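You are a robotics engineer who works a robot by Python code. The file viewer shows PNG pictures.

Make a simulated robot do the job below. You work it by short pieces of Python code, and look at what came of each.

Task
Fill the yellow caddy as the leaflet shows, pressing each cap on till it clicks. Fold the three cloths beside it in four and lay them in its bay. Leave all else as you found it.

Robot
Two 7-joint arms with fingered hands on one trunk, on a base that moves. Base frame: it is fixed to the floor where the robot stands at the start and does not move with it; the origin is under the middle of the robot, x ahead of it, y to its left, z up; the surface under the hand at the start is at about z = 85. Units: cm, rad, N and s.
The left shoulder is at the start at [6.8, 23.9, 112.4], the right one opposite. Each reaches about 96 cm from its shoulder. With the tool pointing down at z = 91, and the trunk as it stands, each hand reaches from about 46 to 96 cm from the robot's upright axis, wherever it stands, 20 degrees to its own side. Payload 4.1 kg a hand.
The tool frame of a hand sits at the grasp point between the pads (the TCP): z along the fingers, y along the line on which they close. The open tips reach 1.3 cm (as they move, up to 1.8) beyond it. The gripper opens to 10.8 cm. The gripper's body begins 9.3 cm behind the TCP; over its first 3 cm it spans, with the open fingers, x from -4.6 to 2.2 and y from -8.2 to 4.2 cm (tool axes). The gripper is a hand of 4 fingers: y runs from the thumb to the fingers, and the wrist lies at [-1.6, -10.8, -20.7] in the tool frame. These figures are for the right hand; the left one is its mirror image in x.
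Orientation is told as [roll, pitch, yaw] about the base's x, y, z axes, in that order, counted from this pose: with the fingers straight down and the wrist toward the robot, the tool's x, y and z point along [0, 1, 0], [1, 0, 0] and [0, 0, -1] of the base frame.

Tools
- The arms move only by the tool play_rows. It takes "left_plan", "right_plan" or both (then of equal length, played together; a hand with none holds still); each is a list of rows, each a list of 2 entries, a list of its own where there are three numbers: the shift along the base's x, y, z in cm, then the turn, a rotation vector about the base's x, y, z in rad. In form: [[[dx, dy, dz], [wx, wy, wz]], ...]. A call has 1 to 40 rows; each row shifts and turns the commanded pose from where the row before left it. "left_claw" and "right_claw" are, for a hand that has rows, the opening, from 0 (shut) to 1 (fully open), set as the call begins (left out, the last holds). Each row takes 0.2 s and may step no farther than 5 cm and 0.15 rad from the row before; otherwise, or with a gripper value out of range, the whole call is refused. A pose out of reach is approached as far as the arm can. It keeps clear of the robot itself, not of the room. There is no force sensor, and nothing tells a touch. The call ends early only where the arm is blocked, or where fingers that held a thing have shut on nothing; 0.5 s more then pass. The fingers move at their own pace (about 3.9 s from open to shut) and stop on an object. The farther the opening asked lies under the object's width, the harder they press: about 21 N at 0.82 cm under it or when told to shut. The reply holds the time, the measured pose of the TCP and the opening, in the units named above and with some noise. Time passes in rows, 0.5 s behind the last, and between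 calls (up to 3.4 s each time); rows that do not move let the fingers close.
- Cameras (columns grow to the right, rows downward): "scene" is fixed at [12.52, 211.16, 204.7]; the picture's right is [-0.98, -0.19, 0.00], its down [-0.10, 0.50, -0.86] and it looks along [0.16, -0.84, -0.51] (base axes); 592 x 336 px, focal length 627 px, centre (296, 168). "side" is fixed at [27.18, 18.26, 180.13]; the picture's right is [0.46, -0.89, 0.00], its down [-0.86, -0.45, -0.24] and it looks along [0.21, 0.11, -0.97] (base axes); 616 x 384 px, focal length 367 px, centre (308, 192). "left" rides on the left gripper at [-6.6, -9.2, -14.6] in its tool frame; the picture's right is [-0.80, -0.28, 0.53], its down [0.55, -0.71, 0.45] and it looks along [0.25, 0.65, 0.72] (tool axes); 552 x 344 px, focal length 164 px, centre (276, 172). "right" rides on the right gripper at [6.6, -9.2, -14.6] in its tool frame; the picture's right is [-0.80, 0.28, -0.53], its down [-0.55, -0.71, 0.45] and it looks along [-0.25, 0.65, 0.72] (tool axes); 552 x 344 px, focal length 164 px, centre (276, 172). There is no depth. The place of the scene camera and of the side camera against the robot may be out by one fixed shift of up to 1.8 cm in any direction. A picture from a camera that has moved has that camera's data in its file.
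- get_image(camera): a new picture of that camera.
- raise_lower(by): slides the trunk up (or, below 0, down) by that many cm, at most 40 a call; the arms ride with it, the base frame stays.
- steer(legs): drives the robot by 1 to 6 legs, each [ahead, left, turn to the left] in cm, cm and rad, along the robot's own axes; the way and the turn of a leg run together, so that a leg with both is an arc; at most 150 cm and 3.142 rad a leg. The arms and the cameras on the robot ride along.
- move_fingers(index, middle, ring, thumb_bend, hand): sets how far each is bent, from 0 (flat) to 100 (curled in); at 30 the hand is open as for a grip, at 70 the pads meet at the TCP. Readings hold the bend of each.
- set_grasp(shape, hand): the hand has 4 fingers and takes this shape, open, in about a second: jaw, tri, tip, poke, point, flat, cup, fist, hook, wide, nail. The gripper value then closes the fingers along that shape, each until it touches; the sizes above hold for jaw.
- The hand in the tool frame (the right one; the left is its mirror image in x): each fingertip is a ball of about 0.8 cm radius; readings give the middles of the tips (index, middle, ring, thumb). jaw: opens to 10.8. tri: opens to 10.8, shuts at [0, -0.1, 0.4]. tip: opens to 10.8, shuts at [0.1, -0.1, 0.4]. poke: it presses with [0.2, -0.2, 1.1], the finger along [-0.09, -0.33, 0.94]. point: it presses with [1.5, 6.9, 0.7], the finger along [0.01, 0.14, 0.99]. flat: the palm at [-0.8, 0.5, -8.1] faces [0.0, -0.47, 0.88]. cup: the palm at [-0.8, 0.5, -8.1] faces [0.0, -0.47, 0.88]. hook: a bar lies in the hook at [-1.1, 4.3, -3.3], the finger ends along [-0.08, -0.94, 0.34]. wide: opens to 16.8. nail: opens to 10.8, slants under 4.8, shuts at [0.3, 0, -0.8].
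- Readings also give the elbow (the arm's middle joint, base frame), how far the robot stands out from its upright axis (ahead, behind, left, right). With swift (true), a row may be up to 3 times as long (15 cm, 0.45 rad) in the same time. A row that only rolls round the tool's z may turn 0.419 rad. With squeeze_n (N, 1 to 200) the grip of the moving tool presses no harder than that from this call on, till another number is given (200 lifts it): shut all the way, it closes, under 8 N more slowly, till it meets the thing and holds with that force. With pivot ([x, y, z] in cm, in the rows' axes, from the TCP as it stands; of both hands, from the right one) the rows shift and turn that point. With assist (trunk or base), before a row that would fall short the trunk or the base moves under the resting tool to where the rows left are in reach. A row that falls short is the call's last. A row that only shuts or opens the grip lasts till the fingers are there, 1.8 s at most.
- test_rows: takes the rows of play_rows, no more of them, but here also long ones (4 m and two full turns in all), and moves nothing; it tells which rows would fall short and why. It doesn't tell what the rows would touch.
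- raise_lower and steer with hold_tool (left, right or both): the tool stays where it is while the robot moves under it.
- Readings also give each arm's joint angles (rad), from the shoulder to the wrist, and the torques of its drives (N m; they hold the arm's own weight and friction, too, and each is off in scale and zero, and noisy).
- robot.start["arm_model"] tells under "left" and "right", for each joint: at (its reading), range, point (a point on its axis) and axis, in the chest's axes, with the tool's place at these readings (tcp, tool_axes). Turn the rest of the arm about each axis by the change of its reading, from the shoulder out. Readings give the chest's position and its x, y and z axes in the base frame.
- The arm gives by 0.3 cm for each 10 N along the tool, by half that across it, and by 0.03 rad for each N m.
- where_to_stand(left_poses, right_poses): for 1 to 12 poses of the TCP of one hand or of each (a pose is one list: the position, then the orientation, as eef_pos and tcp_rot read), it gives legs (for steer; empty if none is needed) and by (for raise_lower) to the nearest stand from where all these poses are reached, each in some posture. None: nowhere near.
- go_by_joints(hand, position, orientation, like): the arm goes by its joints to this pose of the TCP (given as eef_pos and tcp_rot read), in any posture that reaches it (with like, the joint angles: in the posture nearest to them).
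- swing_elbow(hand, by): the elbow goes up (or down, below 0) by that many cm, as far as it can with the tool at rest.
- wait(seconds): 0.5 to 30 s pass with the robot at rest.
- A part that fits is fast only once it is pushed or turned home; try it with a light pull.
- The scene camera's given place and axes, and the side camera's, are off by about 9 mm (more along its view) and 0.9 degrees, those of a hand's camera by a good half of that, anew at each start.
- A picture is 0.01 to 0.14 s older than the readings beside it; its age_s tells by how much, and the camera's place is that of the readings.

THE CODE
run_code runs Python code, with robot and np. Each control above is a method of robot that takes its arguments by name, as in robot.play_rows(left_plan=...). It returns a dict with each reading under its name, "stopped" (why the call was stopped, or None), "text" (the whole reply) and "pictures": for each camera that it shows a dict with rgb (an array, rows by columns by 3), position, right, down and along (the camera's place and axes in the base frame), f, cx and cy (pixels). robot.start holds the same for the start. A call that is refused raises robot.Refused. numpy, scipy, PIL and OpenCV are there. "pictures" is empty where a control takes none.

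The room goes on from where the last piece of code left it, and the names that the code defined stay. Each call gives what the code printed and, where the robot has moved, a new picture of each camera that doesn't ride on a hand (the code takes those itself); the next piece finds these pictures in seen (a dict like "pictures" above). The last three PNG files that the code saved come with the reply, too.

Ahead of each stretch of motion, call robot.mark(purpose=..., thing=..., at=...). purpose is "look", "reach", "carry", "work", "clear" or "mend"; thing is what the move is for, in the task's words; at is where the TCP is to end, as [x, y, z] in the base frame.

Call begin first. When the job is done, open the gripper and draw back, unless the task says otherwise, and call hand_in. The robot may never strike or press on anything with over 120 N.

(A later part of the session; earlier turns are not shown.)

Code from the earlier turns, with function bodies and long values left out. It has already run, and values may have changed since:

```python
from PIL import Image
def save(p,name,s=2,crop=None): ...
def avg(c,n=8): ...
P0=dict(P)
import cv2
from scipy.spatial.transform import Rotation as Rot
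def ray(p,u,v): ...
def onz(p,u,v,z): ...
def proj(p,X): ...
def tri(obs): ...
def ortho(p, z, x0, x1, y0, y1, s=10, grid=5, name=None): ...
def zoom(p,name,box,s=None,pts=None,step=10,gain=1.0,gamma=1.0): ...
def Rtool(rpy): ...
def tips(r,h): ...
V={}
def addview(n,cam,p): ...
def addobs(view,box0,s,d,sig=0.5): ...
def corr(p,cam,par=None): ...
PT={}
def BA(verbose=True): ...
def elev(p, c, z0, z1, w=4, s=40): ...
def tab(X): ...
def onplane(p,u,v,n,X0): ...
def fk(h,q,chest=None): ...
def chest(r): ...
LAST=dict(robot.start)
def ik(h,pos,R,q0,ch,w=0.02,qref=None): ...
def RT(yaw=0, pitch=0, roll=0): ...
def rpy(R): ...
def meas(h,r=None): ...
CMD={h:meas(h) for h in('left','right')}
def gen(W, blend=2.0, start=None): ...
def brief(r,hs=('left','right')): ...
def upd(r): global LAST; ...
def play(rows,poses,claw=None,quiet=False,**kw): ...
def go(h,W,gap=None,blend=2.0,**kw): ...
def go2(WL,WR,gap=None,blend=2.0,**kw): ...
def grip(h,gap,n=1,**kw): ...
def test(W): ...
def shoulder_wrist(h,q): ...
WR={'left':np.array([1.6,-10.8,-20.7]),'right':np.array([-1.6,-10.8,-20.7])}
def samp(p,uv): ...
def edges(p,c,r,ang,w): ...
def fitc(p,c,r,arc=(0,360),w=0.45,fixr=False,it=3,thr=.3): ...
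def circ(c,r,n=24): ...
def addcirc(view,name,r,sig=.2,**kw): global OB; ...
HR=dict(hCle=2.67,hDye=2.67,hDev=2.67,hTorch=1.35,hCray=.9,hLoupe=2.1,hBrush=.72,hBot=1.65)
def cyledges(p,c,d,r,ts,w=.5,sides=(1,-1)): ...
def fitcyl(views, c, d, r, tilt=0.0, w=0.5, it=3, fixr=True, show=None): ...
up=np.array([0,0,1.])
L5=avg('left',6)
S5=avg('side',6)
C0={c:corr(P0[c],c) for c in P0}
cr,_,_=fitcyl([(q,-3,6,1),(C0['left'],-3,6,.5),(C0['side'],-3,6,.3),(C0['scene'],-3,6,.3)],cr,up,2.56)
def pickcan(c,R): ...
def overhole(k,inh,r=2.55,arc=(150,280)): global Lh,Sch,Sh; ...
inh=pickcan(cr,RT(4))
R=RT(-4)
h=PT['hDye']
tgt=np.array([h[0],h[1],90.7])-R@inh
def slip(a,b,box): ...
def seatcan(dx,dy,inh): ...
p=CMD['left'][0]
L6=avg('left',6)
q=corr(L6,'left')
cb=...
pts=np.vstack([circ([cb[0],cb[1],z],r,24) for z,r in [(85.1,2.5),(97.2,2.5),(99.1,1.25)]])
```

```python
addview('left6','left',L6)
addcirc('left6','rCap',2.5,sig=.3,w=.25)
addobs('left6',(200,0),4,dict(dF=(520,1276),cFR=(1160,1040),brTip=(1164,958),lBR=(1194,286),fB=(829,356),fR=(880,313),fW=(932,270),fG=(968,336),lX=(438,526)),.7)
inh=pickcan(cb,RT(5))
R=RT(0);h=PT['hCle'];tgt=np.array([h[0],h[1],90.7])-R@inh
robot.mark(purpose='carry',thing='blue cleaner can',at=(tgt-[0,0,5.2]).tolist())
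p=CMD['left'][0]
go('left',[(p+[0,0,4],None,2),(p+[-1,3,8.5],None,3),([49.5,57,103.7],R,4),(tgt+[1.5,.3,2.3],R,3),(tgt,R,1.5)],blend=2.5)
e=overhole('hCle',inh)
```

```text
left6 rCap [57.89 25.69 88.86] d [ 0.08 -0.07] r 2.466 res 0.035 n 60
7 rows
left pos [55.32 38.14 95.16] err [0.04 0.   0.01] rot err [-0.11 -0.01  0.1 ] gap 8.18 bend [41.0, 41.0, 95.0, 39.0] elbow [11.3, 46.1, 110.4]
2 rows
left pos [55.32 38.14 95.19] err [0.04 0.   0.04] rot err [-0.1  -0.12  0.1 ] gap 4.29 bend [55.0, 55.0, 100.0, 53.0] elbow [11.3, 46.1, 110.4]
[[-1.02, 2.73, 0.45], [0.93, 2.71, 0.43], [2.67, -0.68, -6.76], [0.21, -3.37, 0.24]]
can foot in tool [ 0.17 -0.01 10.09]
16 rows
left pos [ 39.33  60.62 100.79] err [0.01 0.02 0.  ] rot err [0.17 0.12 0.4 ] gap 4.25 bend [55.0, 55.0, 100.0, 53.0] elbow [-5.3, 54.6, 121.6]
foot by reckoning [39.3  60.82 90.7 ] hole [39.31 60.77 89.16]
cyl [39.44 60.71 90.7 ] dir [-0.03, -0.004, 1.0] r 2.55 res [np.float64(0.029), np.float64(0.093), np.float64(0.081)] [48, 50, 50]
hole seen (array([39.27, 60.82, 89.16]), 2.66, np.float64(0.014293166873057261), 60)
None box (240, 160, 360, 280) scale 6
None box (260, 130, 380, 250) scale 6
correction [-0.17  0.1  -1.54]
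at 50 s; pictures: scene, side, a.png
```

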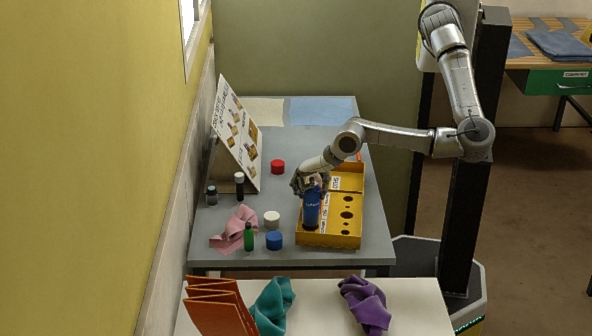

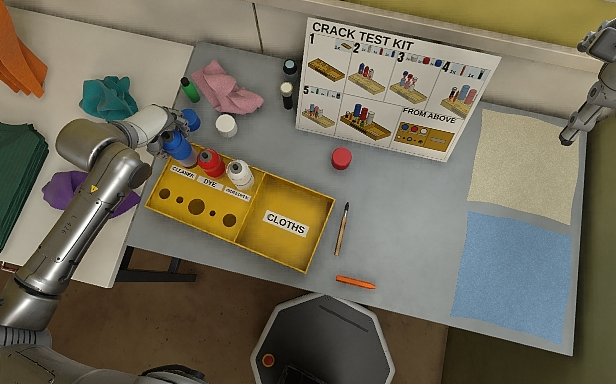

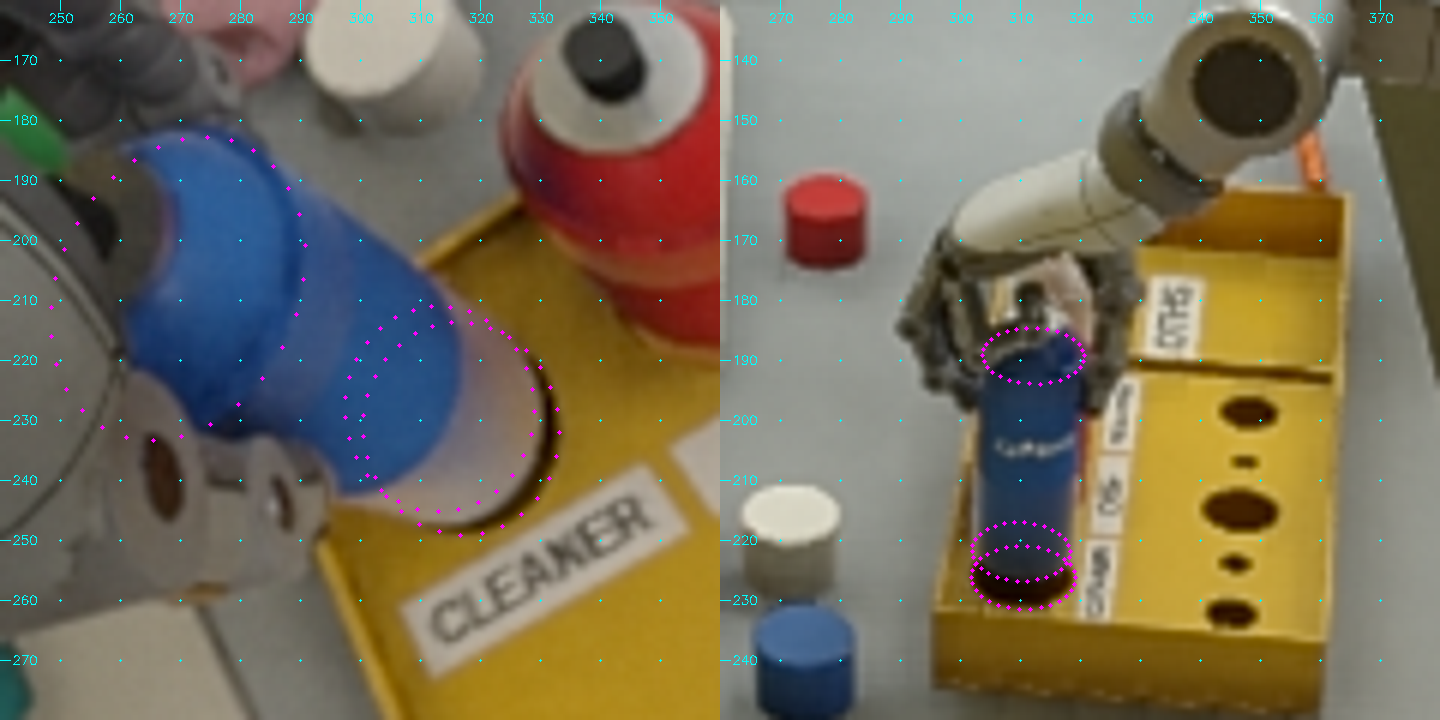

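```python
addview('left7','left',Lh)
for k in ['hLoupe','hCray','hBrush','hBot']: addcirc('left7',k,HR[k],sig=.25,w=.35)
seatcan(-.06,.13,inh)
p=CMD['left'][0]
c=PT['wCap']
robot.mark(purpose='reach',thing='white cap',at=[c[0],c[1],88])
go('left',[(p,None,1,.1,3),(p+[0,0,8],None,2.5),([46,59,105],RT(0),3),([c[0],c[1]-.15,102],RT(0),3),([c[0],c[1]-.15,94],RT(0),2.5)],gap=8)
L8=avg('left',6);S8=avg('side',6);Sc8=avg('scene',6)
addview('left8','left',L8)
e=addcirc('left8','wCap',2.55,sig=.3,w=.3,arc=(-170,100));addcirc('left8','loupe',1.22,sig=.3,w=.3)
BA()
zoom(L8,'a.png',(200,60,552,344),s=4,gamma=.8,step=20,pts=e);
```

```text
left7 hLoupe [29.11 52.77 89.15] d [-0.07  0.05] r 2.082 res 0.007 n 60
left7 hCray [28.73 57.45 89.16] d [-0.07  0.04] r 0.886 res 0.008 n 60
left7 hBrush [29.48 48.29 89.15] d [-0.03  0.03] r 0.736 res 0.006 n 60
left7 hBot [29.86 43.65 89.15] d [-0.04  0.05] r 1.680 res 0.006 n 50
5 rows
left pos [39.25 60.68 98.09] err [-0.01 -0.05  0.  ] rot err [0.17 0.12 0.4 ] gap 4.25 bend [55.0, 55.0, 100.0, 53.0] elbow [-5.2, 53.9, 120.4]
in-hand shift [0.08 0.02] match 0.98
5 rows
left pos [39.3  60.72 95.62] err [ 0.04 -0.01  0.11] rot err [0.17 0.12 0.4 ] gap 4.25 bend [55.0, 55.0, 100.0, 53.0] elbow [-4.8, 53.2, 119.4]
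17 rows
left pos [52.33 57.47 93.91] err [ 0.09 -0.04 -0.09] rot err [0.11 0.11 0.4 ] gap 8.32 bend [41.0, 40.0, 95.0, 39.0] elbow [7.4, 53.1, 116.5]
left8 wCap [52.22 57.72 88.88] d [-0.02  0.06] r 2.589 res 0.012 n 60
left8 loupe [74.61 49.71 91.02] d [ 0.03 -0.04] r 1.279 res 0.031 n 60
  resid left5 torch [ 0.57 -0.44]
cost 34.825547480947634 356
scene [-0.95 -0.39 -0.77] [-0.94  0.45 -2.1 ]
side [-0.09  0.1   0.66] [-1.59  1.01  0.02]
left [-0.63 -0.13 -0.18] [-0.19 -0.52  0.55]
right [-0.2  -0.1   0.16] [0.29 0.36 0.31]
a.png box (200, 60, 552, 344) scale 4
at 58 s; pictures: scene, side, a.png
```

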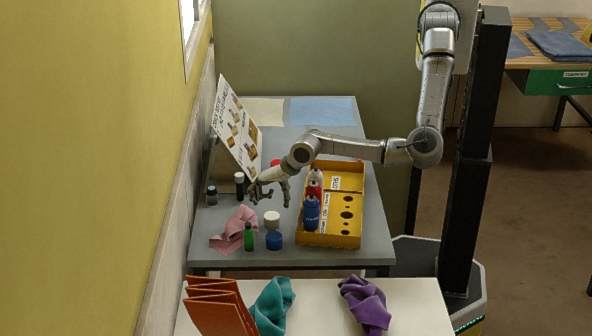

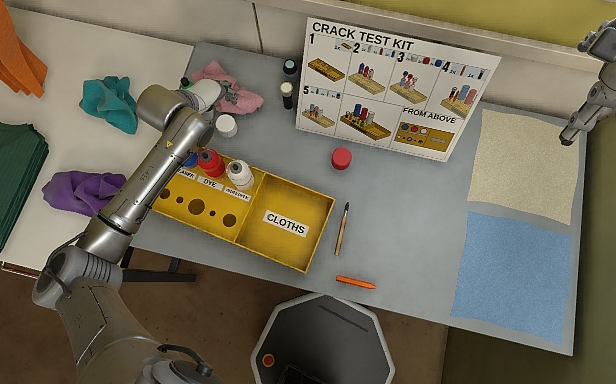

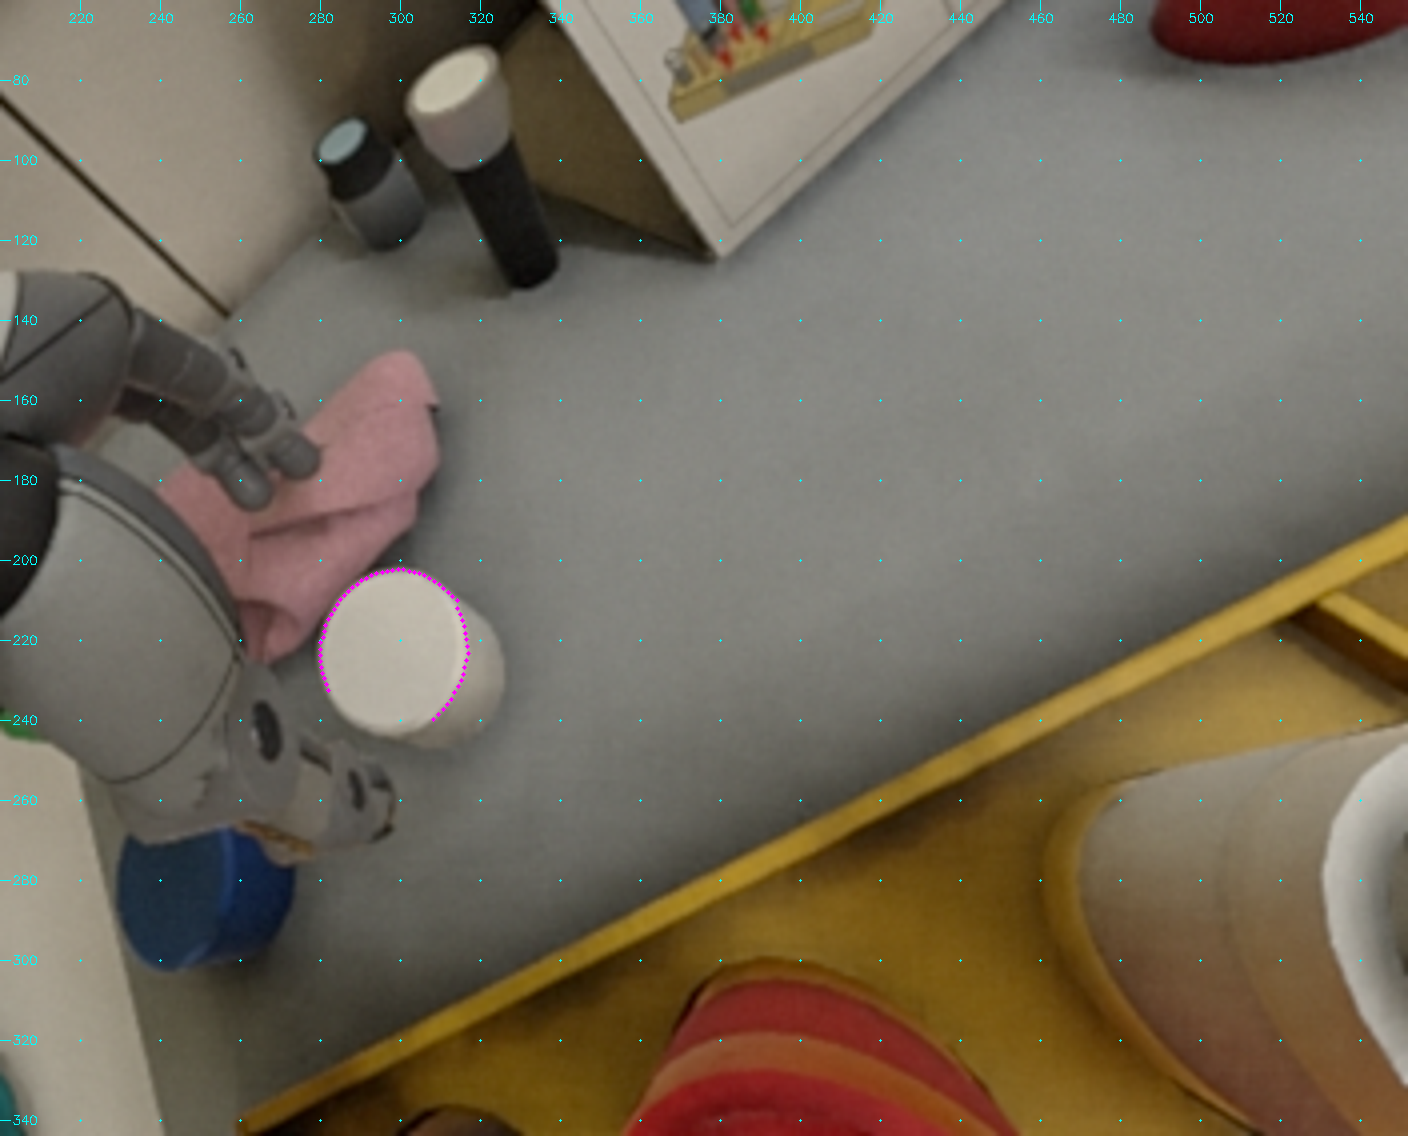

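```python
print(PT['wCap'],PT['rCap'])
a=ortho(corr(L8,'left'),86.5,42,72,45,78,20,5);b=ortho(corr(S5,'side'),86.5,42,72,45,78,20,5)
Image.fromarray(np.hstack([a,b])).save('a.png')
c=PT['wCap']
test({'left':[([c[0],c[1],92],RT(-70)),([c[0],c[1],88],RT(-70)),([c[0],c[1],105],RT(-60)),([40.5,45.5,105],RT(-15))]});
q=np.array(LAST['left_joint angles']);t,Rt,pts,ax=fk('left',q,chest(LAST));print(q,t,pts)
zoom(Sc8,'b.png',(230,100,450,260),s=6,gamma=.8,pts=proj(corr(Sc8,'scene'),np.vstack([pts,[t,L8['position'],LAST['left_elbow'],t+Rt@WR['left']]])));
```

```text
[52.3  57.7  88.76] [57.94 25.7  88.76]
every row is in reach
left fingertips at the last pose, as now bent (base frame): [[44.8, 43.3, 104.5], [45.4, 45.2, 104.5], [40.5, 48.3, 111.0], [36.0, 47.2, 104.6]]
[-0.08  0.87 -0.02  1.71  0.78 -0.93  0.13] [52.1  57.37 94.18] [[  7.14  16.61 141.46]
 [  6.97  23.96 141.47]
 [  6.21  32.7  134.05]
 [  7.55  53.13 116.47]
 [ 18.29  54.5  114.39]
 [ 41.26  58.83 114.87]
 [ 44.57  58.87 110.48]]
b.png box (230, 100, 450, 260) scale 6
at 58 s; pictures: scene, side, a.png, b.png
```

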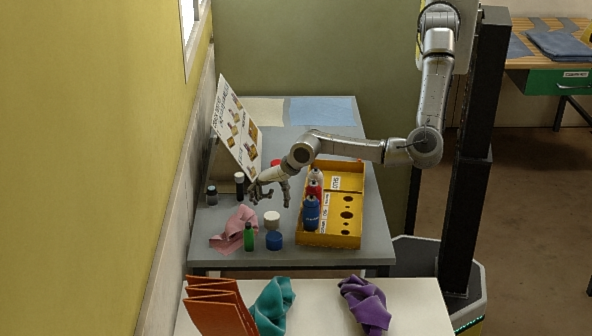

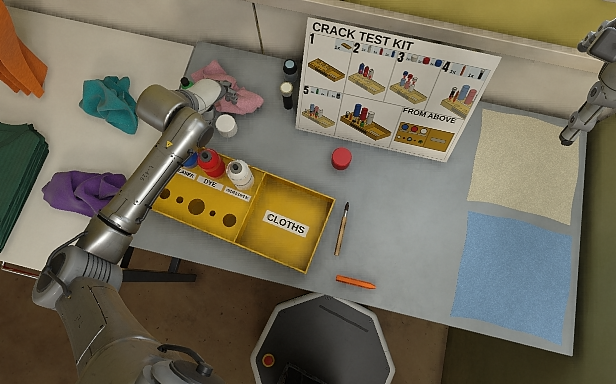

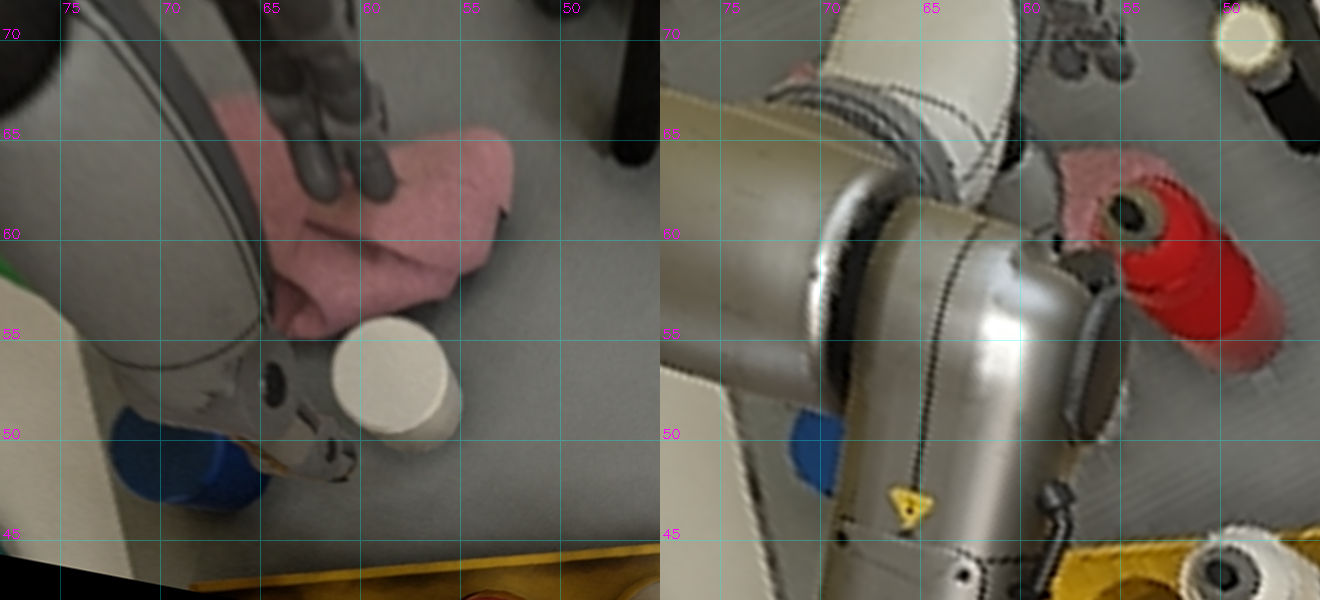

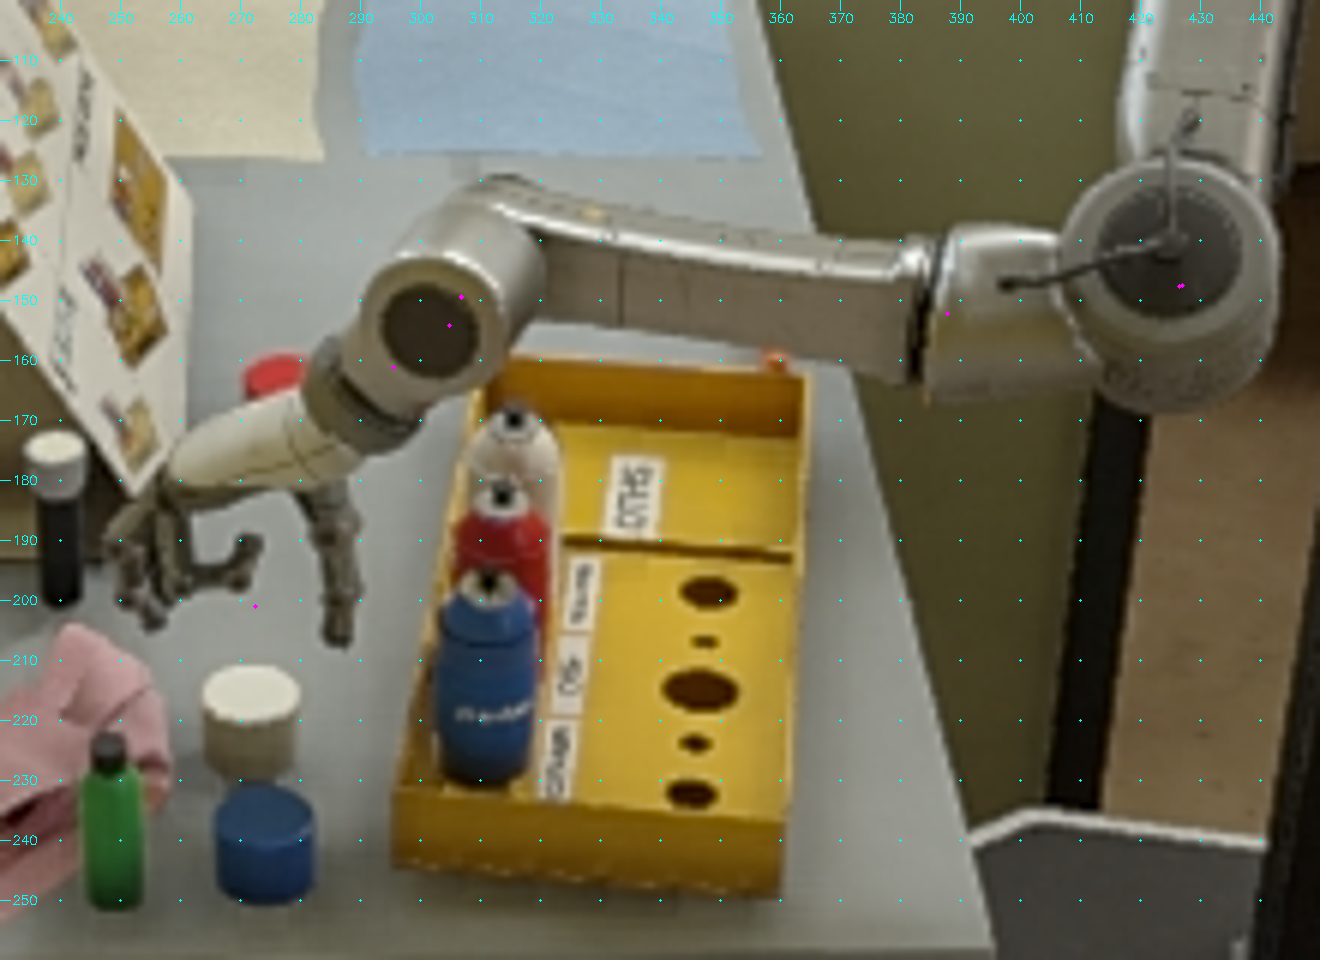

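```python
c=fitc(corr(L8,'left'),[52.25,57.7,88.85],2.58,arc=(-170,100),w=.3)[0];print(c)
def pickcap(c,R,pre=[]):
    tgt=np.array([c[0],c[1],87.9])-R@[.1,-.05,0]
    go('left',pre+[(tgt+[0,0,3.5],R,2,.14),(tgt,R,1.5)])
    grip('left',0,2,squeeze_n=20);print(LAST['left_fingertips'])
    pm,Rm=meas('left');inh=Rm.T@(np.array([c[0],c[1],85.05])-pm);print('cap foot in tool',inh);return inh
inh=pickcap(c,RT(-80))
Lg=avg('left',4)
# where the cans stand now
cans={}
for k,hk in [('w','hDev'),('r','hDye'),('b','hCle')]:
    h=PT[hk];cans[k]=fitcyl([(corr(S8,'side'),0,6,1),(corr(Sc8,'scene'),0,6,.6)],[h[0],h[1],91],up,2.56,w=.35)[0];print(h)
R=RT(-12);h=PT['hDev'];tgt=np.array([h[0],h[1],101.8])-R@inh
robot.mark(purpose='carry',thing='white cap',at=(tgt-[0,0,4.2]).tolist())
p=CMD['left'][0]
go('left',[(p+[0,0,5],None,2.5),([51,55,101],RT(-60),3.5,.14),([47,49,106],RT(-30),3.5,.14),(tgt+[0,0,.8],R,3),(tgt,R,1)],blend=2.5)
Lh=avg('left',6);Sh=avg('side',4);Sch=avg('scene',6)
pm,Rm=meas('left');foot=pm+Rm@inh;print(foot)
pts=np.vstack([circ(foot,2.58,30),circ(foot+[0,0,3.85],2.58,30),circ([h[0],h[1],97.5],2.55,30),circ([h[0],h[1],100.6],.5,12)])
a=zoom(Lh,None,(240,160,360,280),s=6,gamma=.8,pts=proj(corr(Lh,'left'),pts));b=zoom(Sch,None,(275,125,365,215),s=8,gamma=.8,pts=proj(corr(Sch,'scene'),pts))
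Image.fromarray(np.hstack([a,b])).save('a.png')
```

```text
[52.27 57.69 88.85]
15 rows
left pos [52.2  57.6  87.82] err [ 0.02 -0.02 -0.08] rot err [-0.41  0.04  0.01] gap 8.32 bend [41.0, 40.0, 95.0, 39.0] elbow [23.8, 52.3, 121.4]
2 rows
left pos [52.2  57.61 87.85] err [ 0.02 -0.01 -0.05] rot err [-0.3   0.06  0.13] gap 3.55 bend [59.0, 60.0, 99.0, 55.0] elbow [23.8, 52.4, 121.4]
[[-0.95, 2.19, 0.38], [1.01, 2.21, 0.42], [2.69, -0.69, -6.6], [0.26, -3.32, 0.34]]
cap foot in tool [ 0.09 -0.08  2.8 ]
cyl [40.6  45.31 91.  ] dir [-0.0, 0.0, 1.0] r 2.56 res [np.float64(0.052), np.float64(0.119)] [50, 49]
[40.62 45.44 89.  ]
cyl [39.92 52.99 91.  ] dir [0.0, -0.0, 1.0] r 2.56 res [np.float64(0.072), np.float64(0.048)] [50, 50]
[39.98 53.1  89.01]
cyl [39.17 60.92 91.  ] dir [0.0, -0.0, 1.0] r 2.56 res [np.float64(0.138), np.float64(0.087)] [37, 50]
[39.34 60.78 89.01]
15 rows
left pos [ 40.75  45.33 104.59] err [ 0.07 -0.01 -0.01] rot err [-0.17 -0.26  0.2 ] gap 3.51 bend [59.0, 60.0, 100.0, 55.0] elbow [-3.3, 56.3, 123.3]
[ 40.71  45.42 101.79]
None box (240, 160, 360, 280) scale 6
None box (275, 125, 365, 215) scale 8
at 67 s; pictures: scene, side, a.png
```

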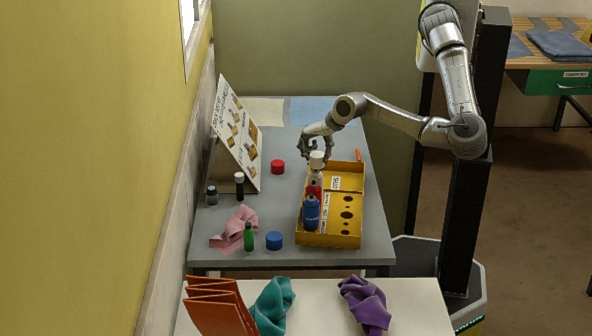

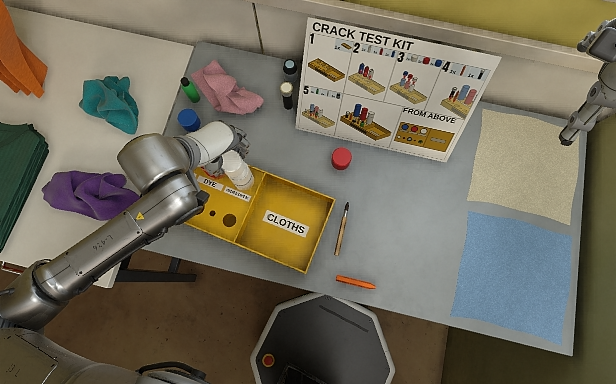

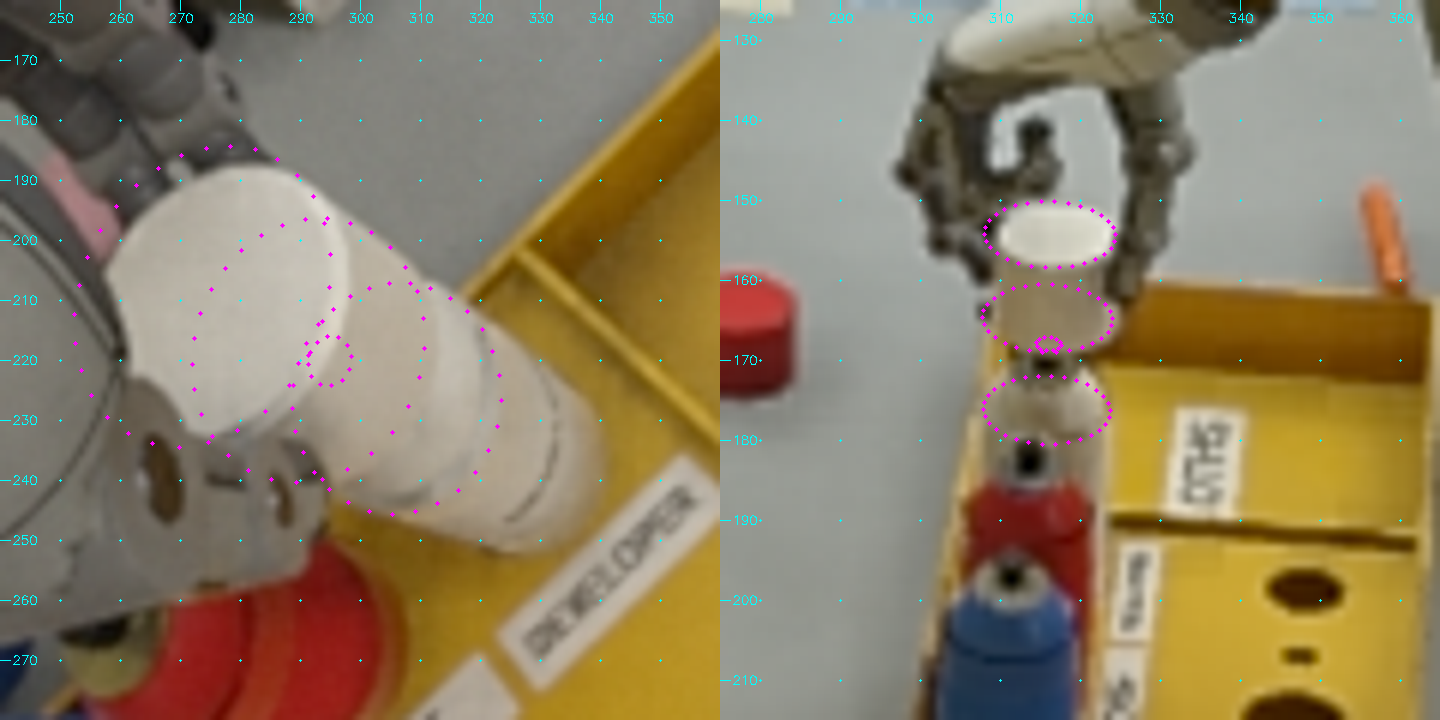

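```python
q=corr(Lh,'left');qs=corr(Sh,'side');qc=corr(Sch,'scene')
top=foot+[0,0,3.85]
for nm,p,arc in [('left',q,(-170,60)),('side',qs,(-200,0)),('scene',qc,(0,360))]:
    for z in (105.3,105.6):
        print(nm,z,fitc(p,[top[0]-.2,top[1],z],2.5,arc=arc,w=.45)[:4])
print('table view',fitc(corr(Lg,'left'),[52.27,57.9,88.85],2.55,arc=(-170-68,60-68),w=.45)[:4])
print('before',fitc(corr(L8,'left'),[52.27,57.7,88.85],2.55,arc=(0,360),w=.3)[:4])
for z in (88.6,88.85,89.1): print(z,[np.round(fitc(p,[52.27,57.7,z],2.55,w=.4)[0],2) for p in (corr(L8,'left'),corr(S8,'side'),corr(Sc8,'scene'),corr(L5,'left'))])
a=zoom(Lg,None,(240,160,360,280),s=5,gamma=1.5);b=zoom(Lh,None,(240,160,360,280),s=5,gamma=1.5);c=zoom(Sh,None,(205,135,265,195),s=10,gamma=1.5)
Image.fromarray(np.hstack([a,b,c])).save('a.png')
```

```text
left 105.3 (array([ 40.44,  45.26, 105.3 ]), np.float64(2.43398069202043), np.float64(0.035612025681490245), 59)
left 105.6 (array([ 40.23,  45.14, 105.6 ]), np.float64(2.3642451470438957), np.float64(0.033360115295250514), 60)
side 105.3 (array([ 40.35,  45.25, 105.3 ]), np.float64(2.3864621089885065), np.float64(0.03315897085870301), 49)
side 105.6 (array([ 40.29,  45.14, 105.6 ]), np.float64(2.3767652720536674), np.float64(0.03308542342541232), 49)
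scene 105.3 (array([ 40.47,  44.88, 105.3 ]), np.float64(2.3980385630241035), np.float64(0.06729913813089494), 51)
scene 105.6 (array([ 40.38,  45.37, 105.6 ]), np.float64(2.4042777527442607), np.float64(0.06250954865628344), 51)
table view (array([51.93, 58.17, 88.85]), np.float64(2.417043432547073), np.float64(0.03357317438534935), 57)
before (array([52.26, 57.69, 88.85]), np.float64(2.5848385577137827), np.float64(0.016053944941013087), 60)
88.6 [array([52.37, 57.77, 88.6 ]), array([52.37, 57.72, 88.6 ]), array([52.33, 57.43, 88.6 ]), array([52.29, 57.83, 88.6 ])]
88.85 [array([52.26, 57.68, 88.85]), array([52.3 , 57.61, 88.85]), array([52.25, 57.76, 88.85]), array([52.25, 57.7 , 88.85])]
89.1 [array([52.16, 57.6 , 89.1 ]), array([52.23, 57.5 , 89.1 ]), array([52.16, 58.09, 89.1 ]), array([52.21, 57.58, 89.1 ])]
None box (240, 160, 360, 280) scale 5
None box (240, 160, 360, 280) scale 5
None box (205, 135, 265, 195) scale 10
at 67 s; pictures: a.png
```

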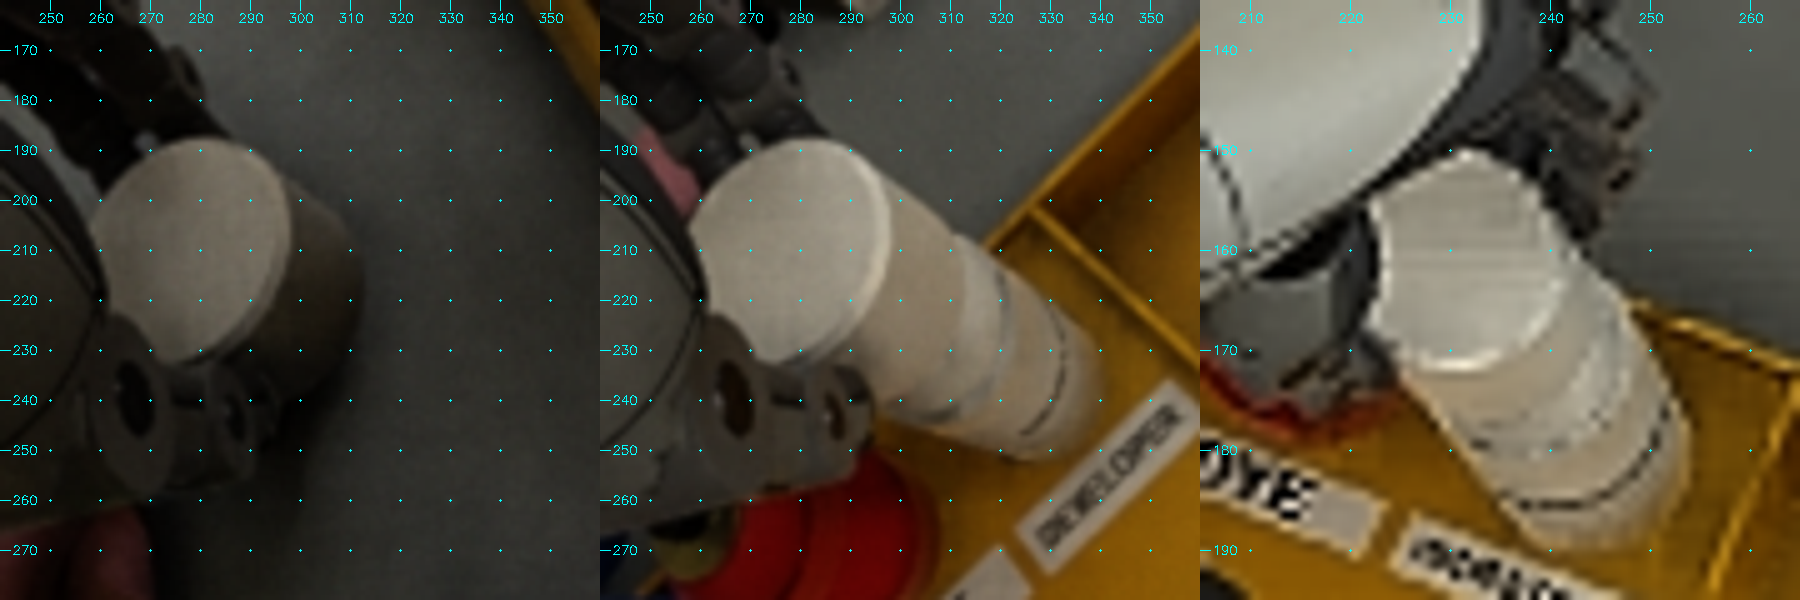

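```python
Sch=avg('scene',16);qc=corr(Sch,'scene')
a=zoom(Sch,None,(295,138,337,190),s=16,gamma=1,step=5);b=zoom(Sc8,None,(251,203,293,255),s=16,gamma=1,step=5)
Image.fromarray(np.hstack([a,b])).save('a.png')
pm,Rm=meas('left')
def relcam(p,pm,Rm):
    q=dict(p);q['position']=Rm.T@(np.array(p['position'])-pm)
    for k in('right','down','along'): q[k]=Rm.T@np.array(p[k])
    return q
a=ortho(q,105.5,36,45,41,50,70,1);b=ortho(qs,105.5,36,45,41,50,70,1)
Image.fromarray(np.hstack([a,b])).save('b.png')
print(tips(LAST,'left'))
```

```text
None box (295, 138, 337, 190) scale 16
None box (251, 203, 293, 255) scale 16
[[ 42.65  43.88 104.17]
 [ 43.05  45.79 104.23]
 [ 40.91  48.03 111.59]
 [ 37.55  46.26 104.23]]
at 67 s; pictures: a.png, b.png
```

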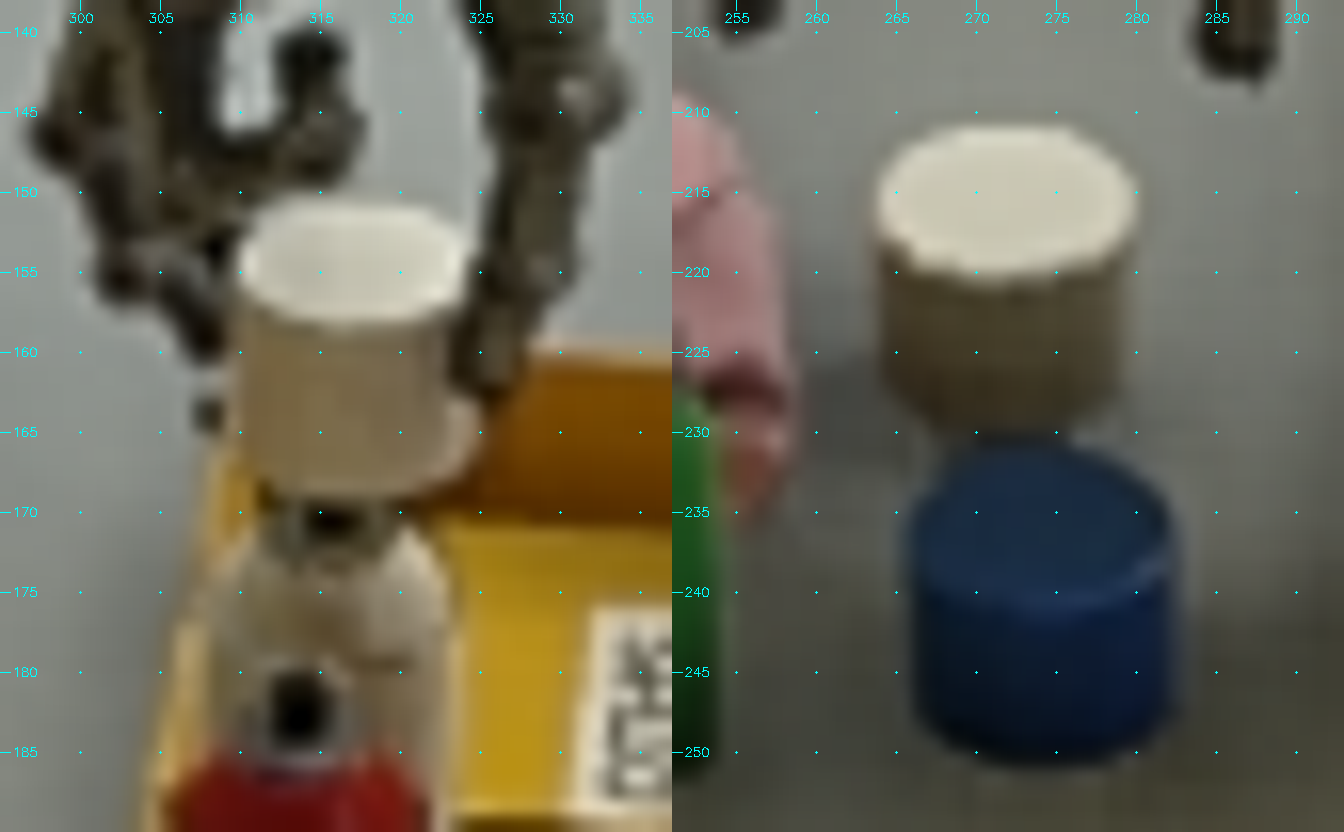

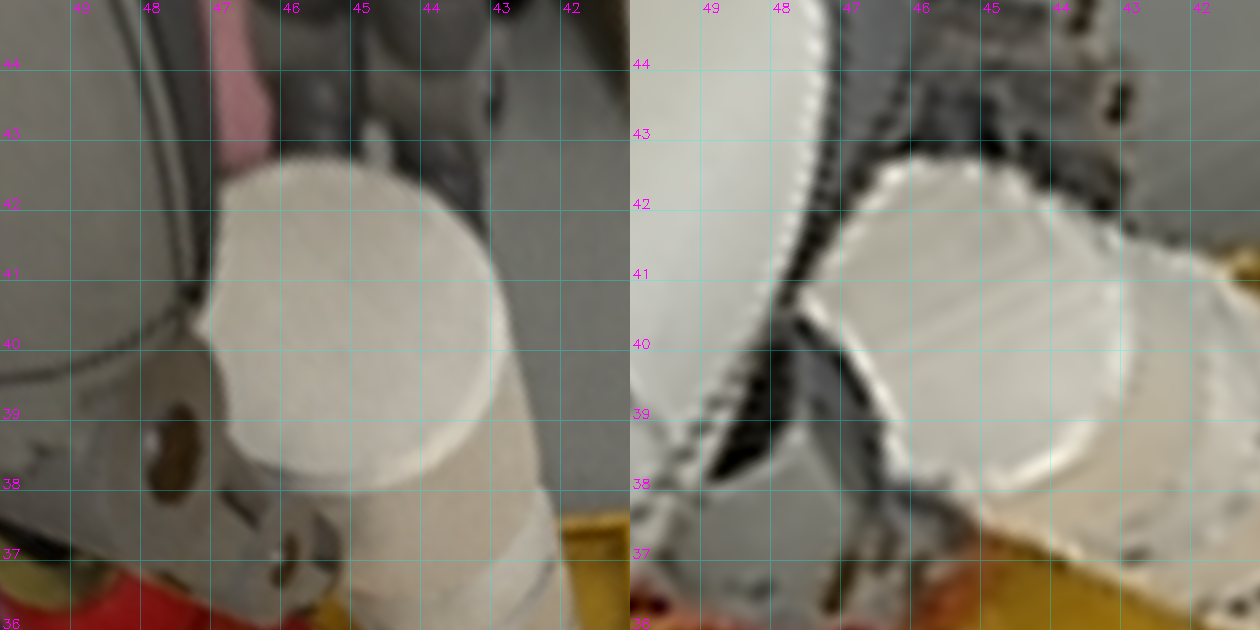

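```python
grip('left',0,2,squeeze_n=6);print(LAST['left_fingertips'])
Lh=avg('left',6);Sh=avg('side',6);Sch=avg('scene',12)
q=corr(Lh,'left');qs=corr(Sh,'side');qc=corr(Sch,'scene')
for nm,p,arc in [('left',q,(-170,60)),('side',qs,(-200,0)),('scene',qc,(0,360))]:
    print(nm,fitc(p,[top[0]-.2,top[1],105.55],2.5,arc=arc,w=.45)[:4])
a=ortho(q,105.55,36,45,41,50,70,1);b=ortho(qs,105.55,36,45,41,50,70,1);c=zoom(Sch,None,(295,143,337,185),s=15,gamma=1,step=5)
Image.fromarray(np.hstack([a,b,c])).save('b.png')
```

```text
2 rows
left pos [ 40.73  45.32 104.6 ] err [ 0.05 -0.02  0.  ] rot err [-0.16 -0.2   0.08] gap 3.74 bend [58.0, 59.0, 100.0, 55.0] elbow [-3.3, 56.3, 123.3]
[[-0.96, 2.35, 0.49], [0.86, 2.17, 0.48], [2.66, -0.36, -7.01], [0.38, -3.52, 0.28]]
left (array([ 40.2 ,  45.27, 105.55]), np.float64(2.456233111206467), np.float64(0.021094296491637632), 58)
side (array([ 40.22,  45.32, 105.55]), np.float64(2.463241584787723), np.float64(0.03525099793376407), 49)
scene (array([ 40.31,  45.33, 105.55]), np.float64(2.4531067677677454), np.float64(0.0721162156720645), 49)
None box (295, 143, 337, 185) scale 15
at 68 s; pictures: scene, side, b.png
```

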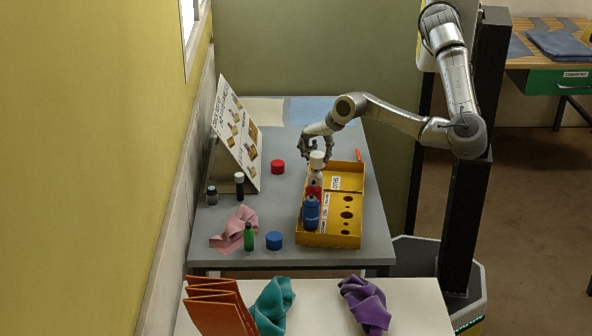

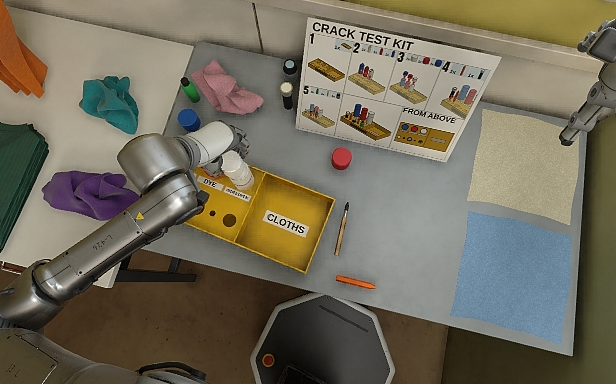

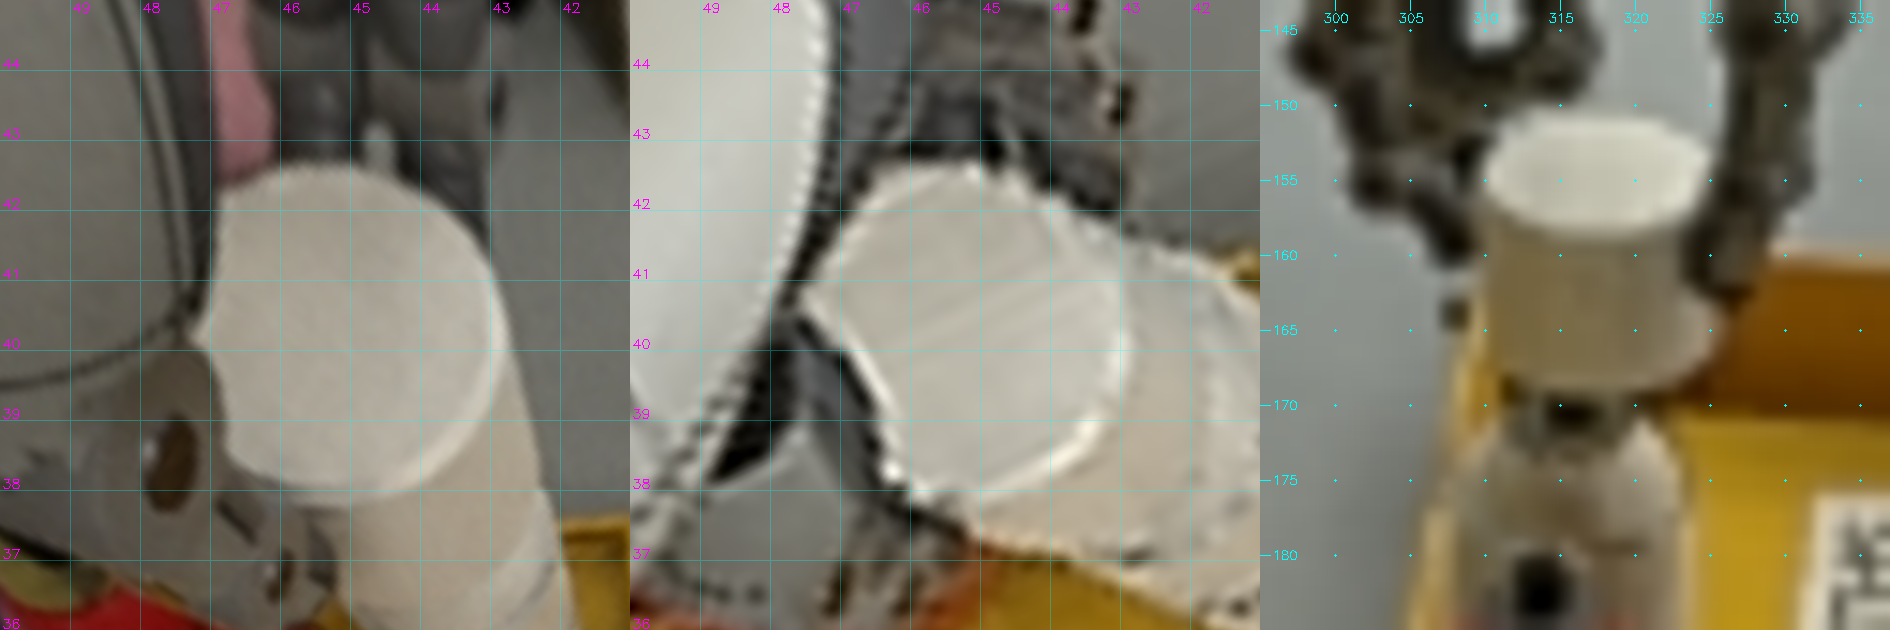

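```python
cc,_,_=fitcyl([(q,0,5,1),(qs,0,5,.5),(qc,3,6,.3),(corr(S8,'side'),0,6,.5),(corr(Sc8,'scene'),0,6,.3)],[40.6,45.35,91],up,2.56,w=.35)
print(fitc(corr(S8,'side'),[40.6,45.35,99.45],1.25,w=.35)[:4],fitc(corr(L7:=V['left7'][1],'left'),[40.6,45.35,99.45],1.25,w=.35)[:4])
d=np.array([cc[0]-40.24,cc[1]-45.31,0]);print(d)
p=CMD['left'][0]
robot.mark(purpose='work',thing='white cap',at=(p+d-[0,0,4.3]).tolist())
go('left',[(p+d-[0,0,.6],None,.7),(p+d-[0,0,4.0],None,.7)])
print(LAST['left_fingertips'],LAST['left_joint torques'])
def capshot(name='a.png',box=(295,145,337,200)):
    global La,Sa,Sca
    La=avg('left',3);Sca=avg('scene',10)
    a=zoom(La,None,(245,170,355,280),s=7,gamma=1);b=zoom(Sca,None,box,s=14,gamma=1,step=5)
    Image.fromarray(np.hstack([a,b])).save(name)
capshot()
pm,Rm=meas('left');print(fitc(corr(La,'left'),[cc[0],cc[1],pm[2]+.95],2.5,arc=(-170,60))[:4])
```

```text
cyl [40.59 45.32 91.  ] dir [-0.0, -0.0, 1.0] r 2.56 res [np.float64(0.036), np.float64(0.059), np.float64(0.105), np.float64(0.05), np.float64(0.108)] [50, 50, 50, 50, 49]
(array([40.64, 45.39, 99.45]), np.float64(1.3918771196302144), np.float64(0.02036478983675849), 57) (array([40.71, 45.4 , 99.45]), np.float64(1.4187880277059184), np.float64(0.01897037392356049), 59)
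[0.35 0.01 0.  ]
8 rows
left pos [ 41.05  45.27 100.68] err [ 0.02 -0.08  0.08] rot err [-0.17 -0.26  0.2 ] gap 4.0 bend [58.0, 59.0, 100.0, 51.0] elbow [-3.3, 55.0, 121.2]
[[-1.01, 2.33, 0.45], [0.88, 2.15, 0.39], [2.66, -0.36, -7.01], [0.34, -3.68, 0.29]] [2.66, 12.55, 5.99, 4.35, -0.77, 0.58, 0.03]
None box (245, 170, 355, 280) scale 7
None box (295, 145, 337, 200) scale 14
(array([ 40.47,  45.28, 101.63]), np.float64(2.578600342905148), np.float64(0.016865543210310863), 58)
at 70 s; pictures: scene, side, a.png
```

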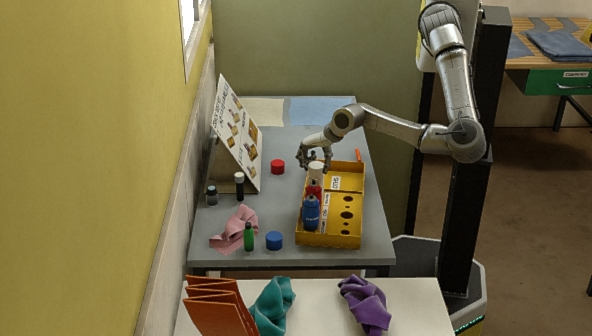

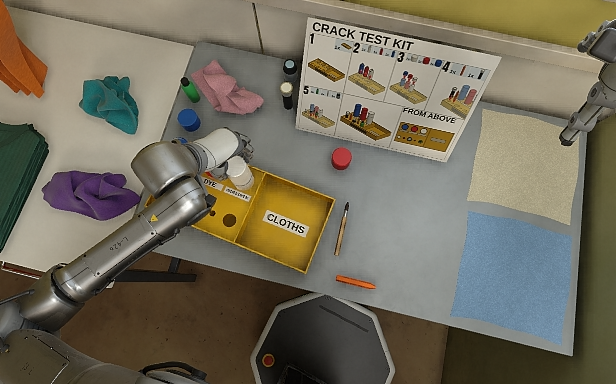

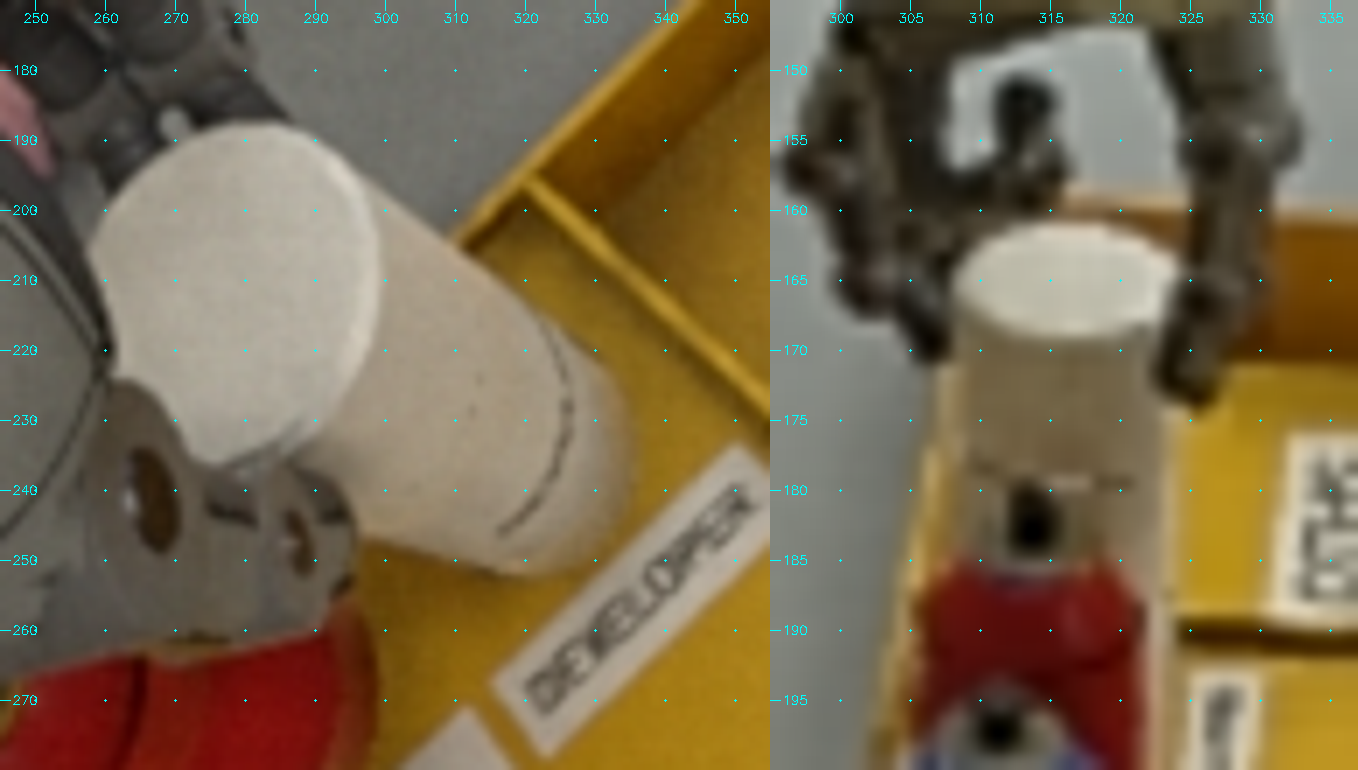

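```python
def captop(c0,z0,pics):
    # centre of the cap's top from its outline in several cameras
    obs=[]
    for p,arc in pics:
        c,r,e,n,E=fitc(p,[c0[0],c0[1],z0],2.56,arc=arc,w=.4);obs.append((p,*proj(p,c)));print('   ',c,'r %.2f'%r)
    X,res=tri(obs);print('cap top',X,res);return X
captop(cc,101.6,[(corr(La,'left'),(-170,60)),(corr(Sca,'scene'),(0,360))])
p=CMD['left'][0]
go('left',[(p-[0,0,.9],None,.3)],gap=0,squeeze_n=14)
print(LAST['left_fingertips'],LAST['left_joint torques'])
capshot()
captop(cc,101.3,[(corr(La,'left'),(-170,60)),(corr(Sca,'scene'),(0,360))]);
```

```text
[ 40.49  45.3  101.6 ] r 2.59
    [ 40.6   45.24 101.6 ] r 2.50
cap top [ 40.55  45.29 101.6 ] [array([-0.3, -0.5]), array([0.1, 0.1])]
5 rows
left pos [ 41.18  45.31 100.38] err [ 0.15 -0.04  0.68] rot err [ 0.01 -0.53  0.08] gap 4.0 bend [58.0, 60.0, 100.0, 54.0] elbow [-3.2, 54.9, 121.0]
[[-0.88, 2.32, 0.5], [0.97, 2.24, 0.41], [2.66, -0.36, -7.01], [0.36, -3.63, 0.3]] [-1.34, 10.47, 1.51, 1.01, 0.56, -0.85, 0.09]
None box (245, 170, 355, 280) scale 7
None box (295, 145, 337, 200) scale 14
    [ 40.71  45.39 101.3 ] r 2.62
    [ 40.77  45.   101.3 ] r 2.48
cap top [ 40.66  45.33 101.47] [array([-0.3, -0.5]), array([0.1, 0.1])]
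at 72 s; pictures: scene, side, a.png
```

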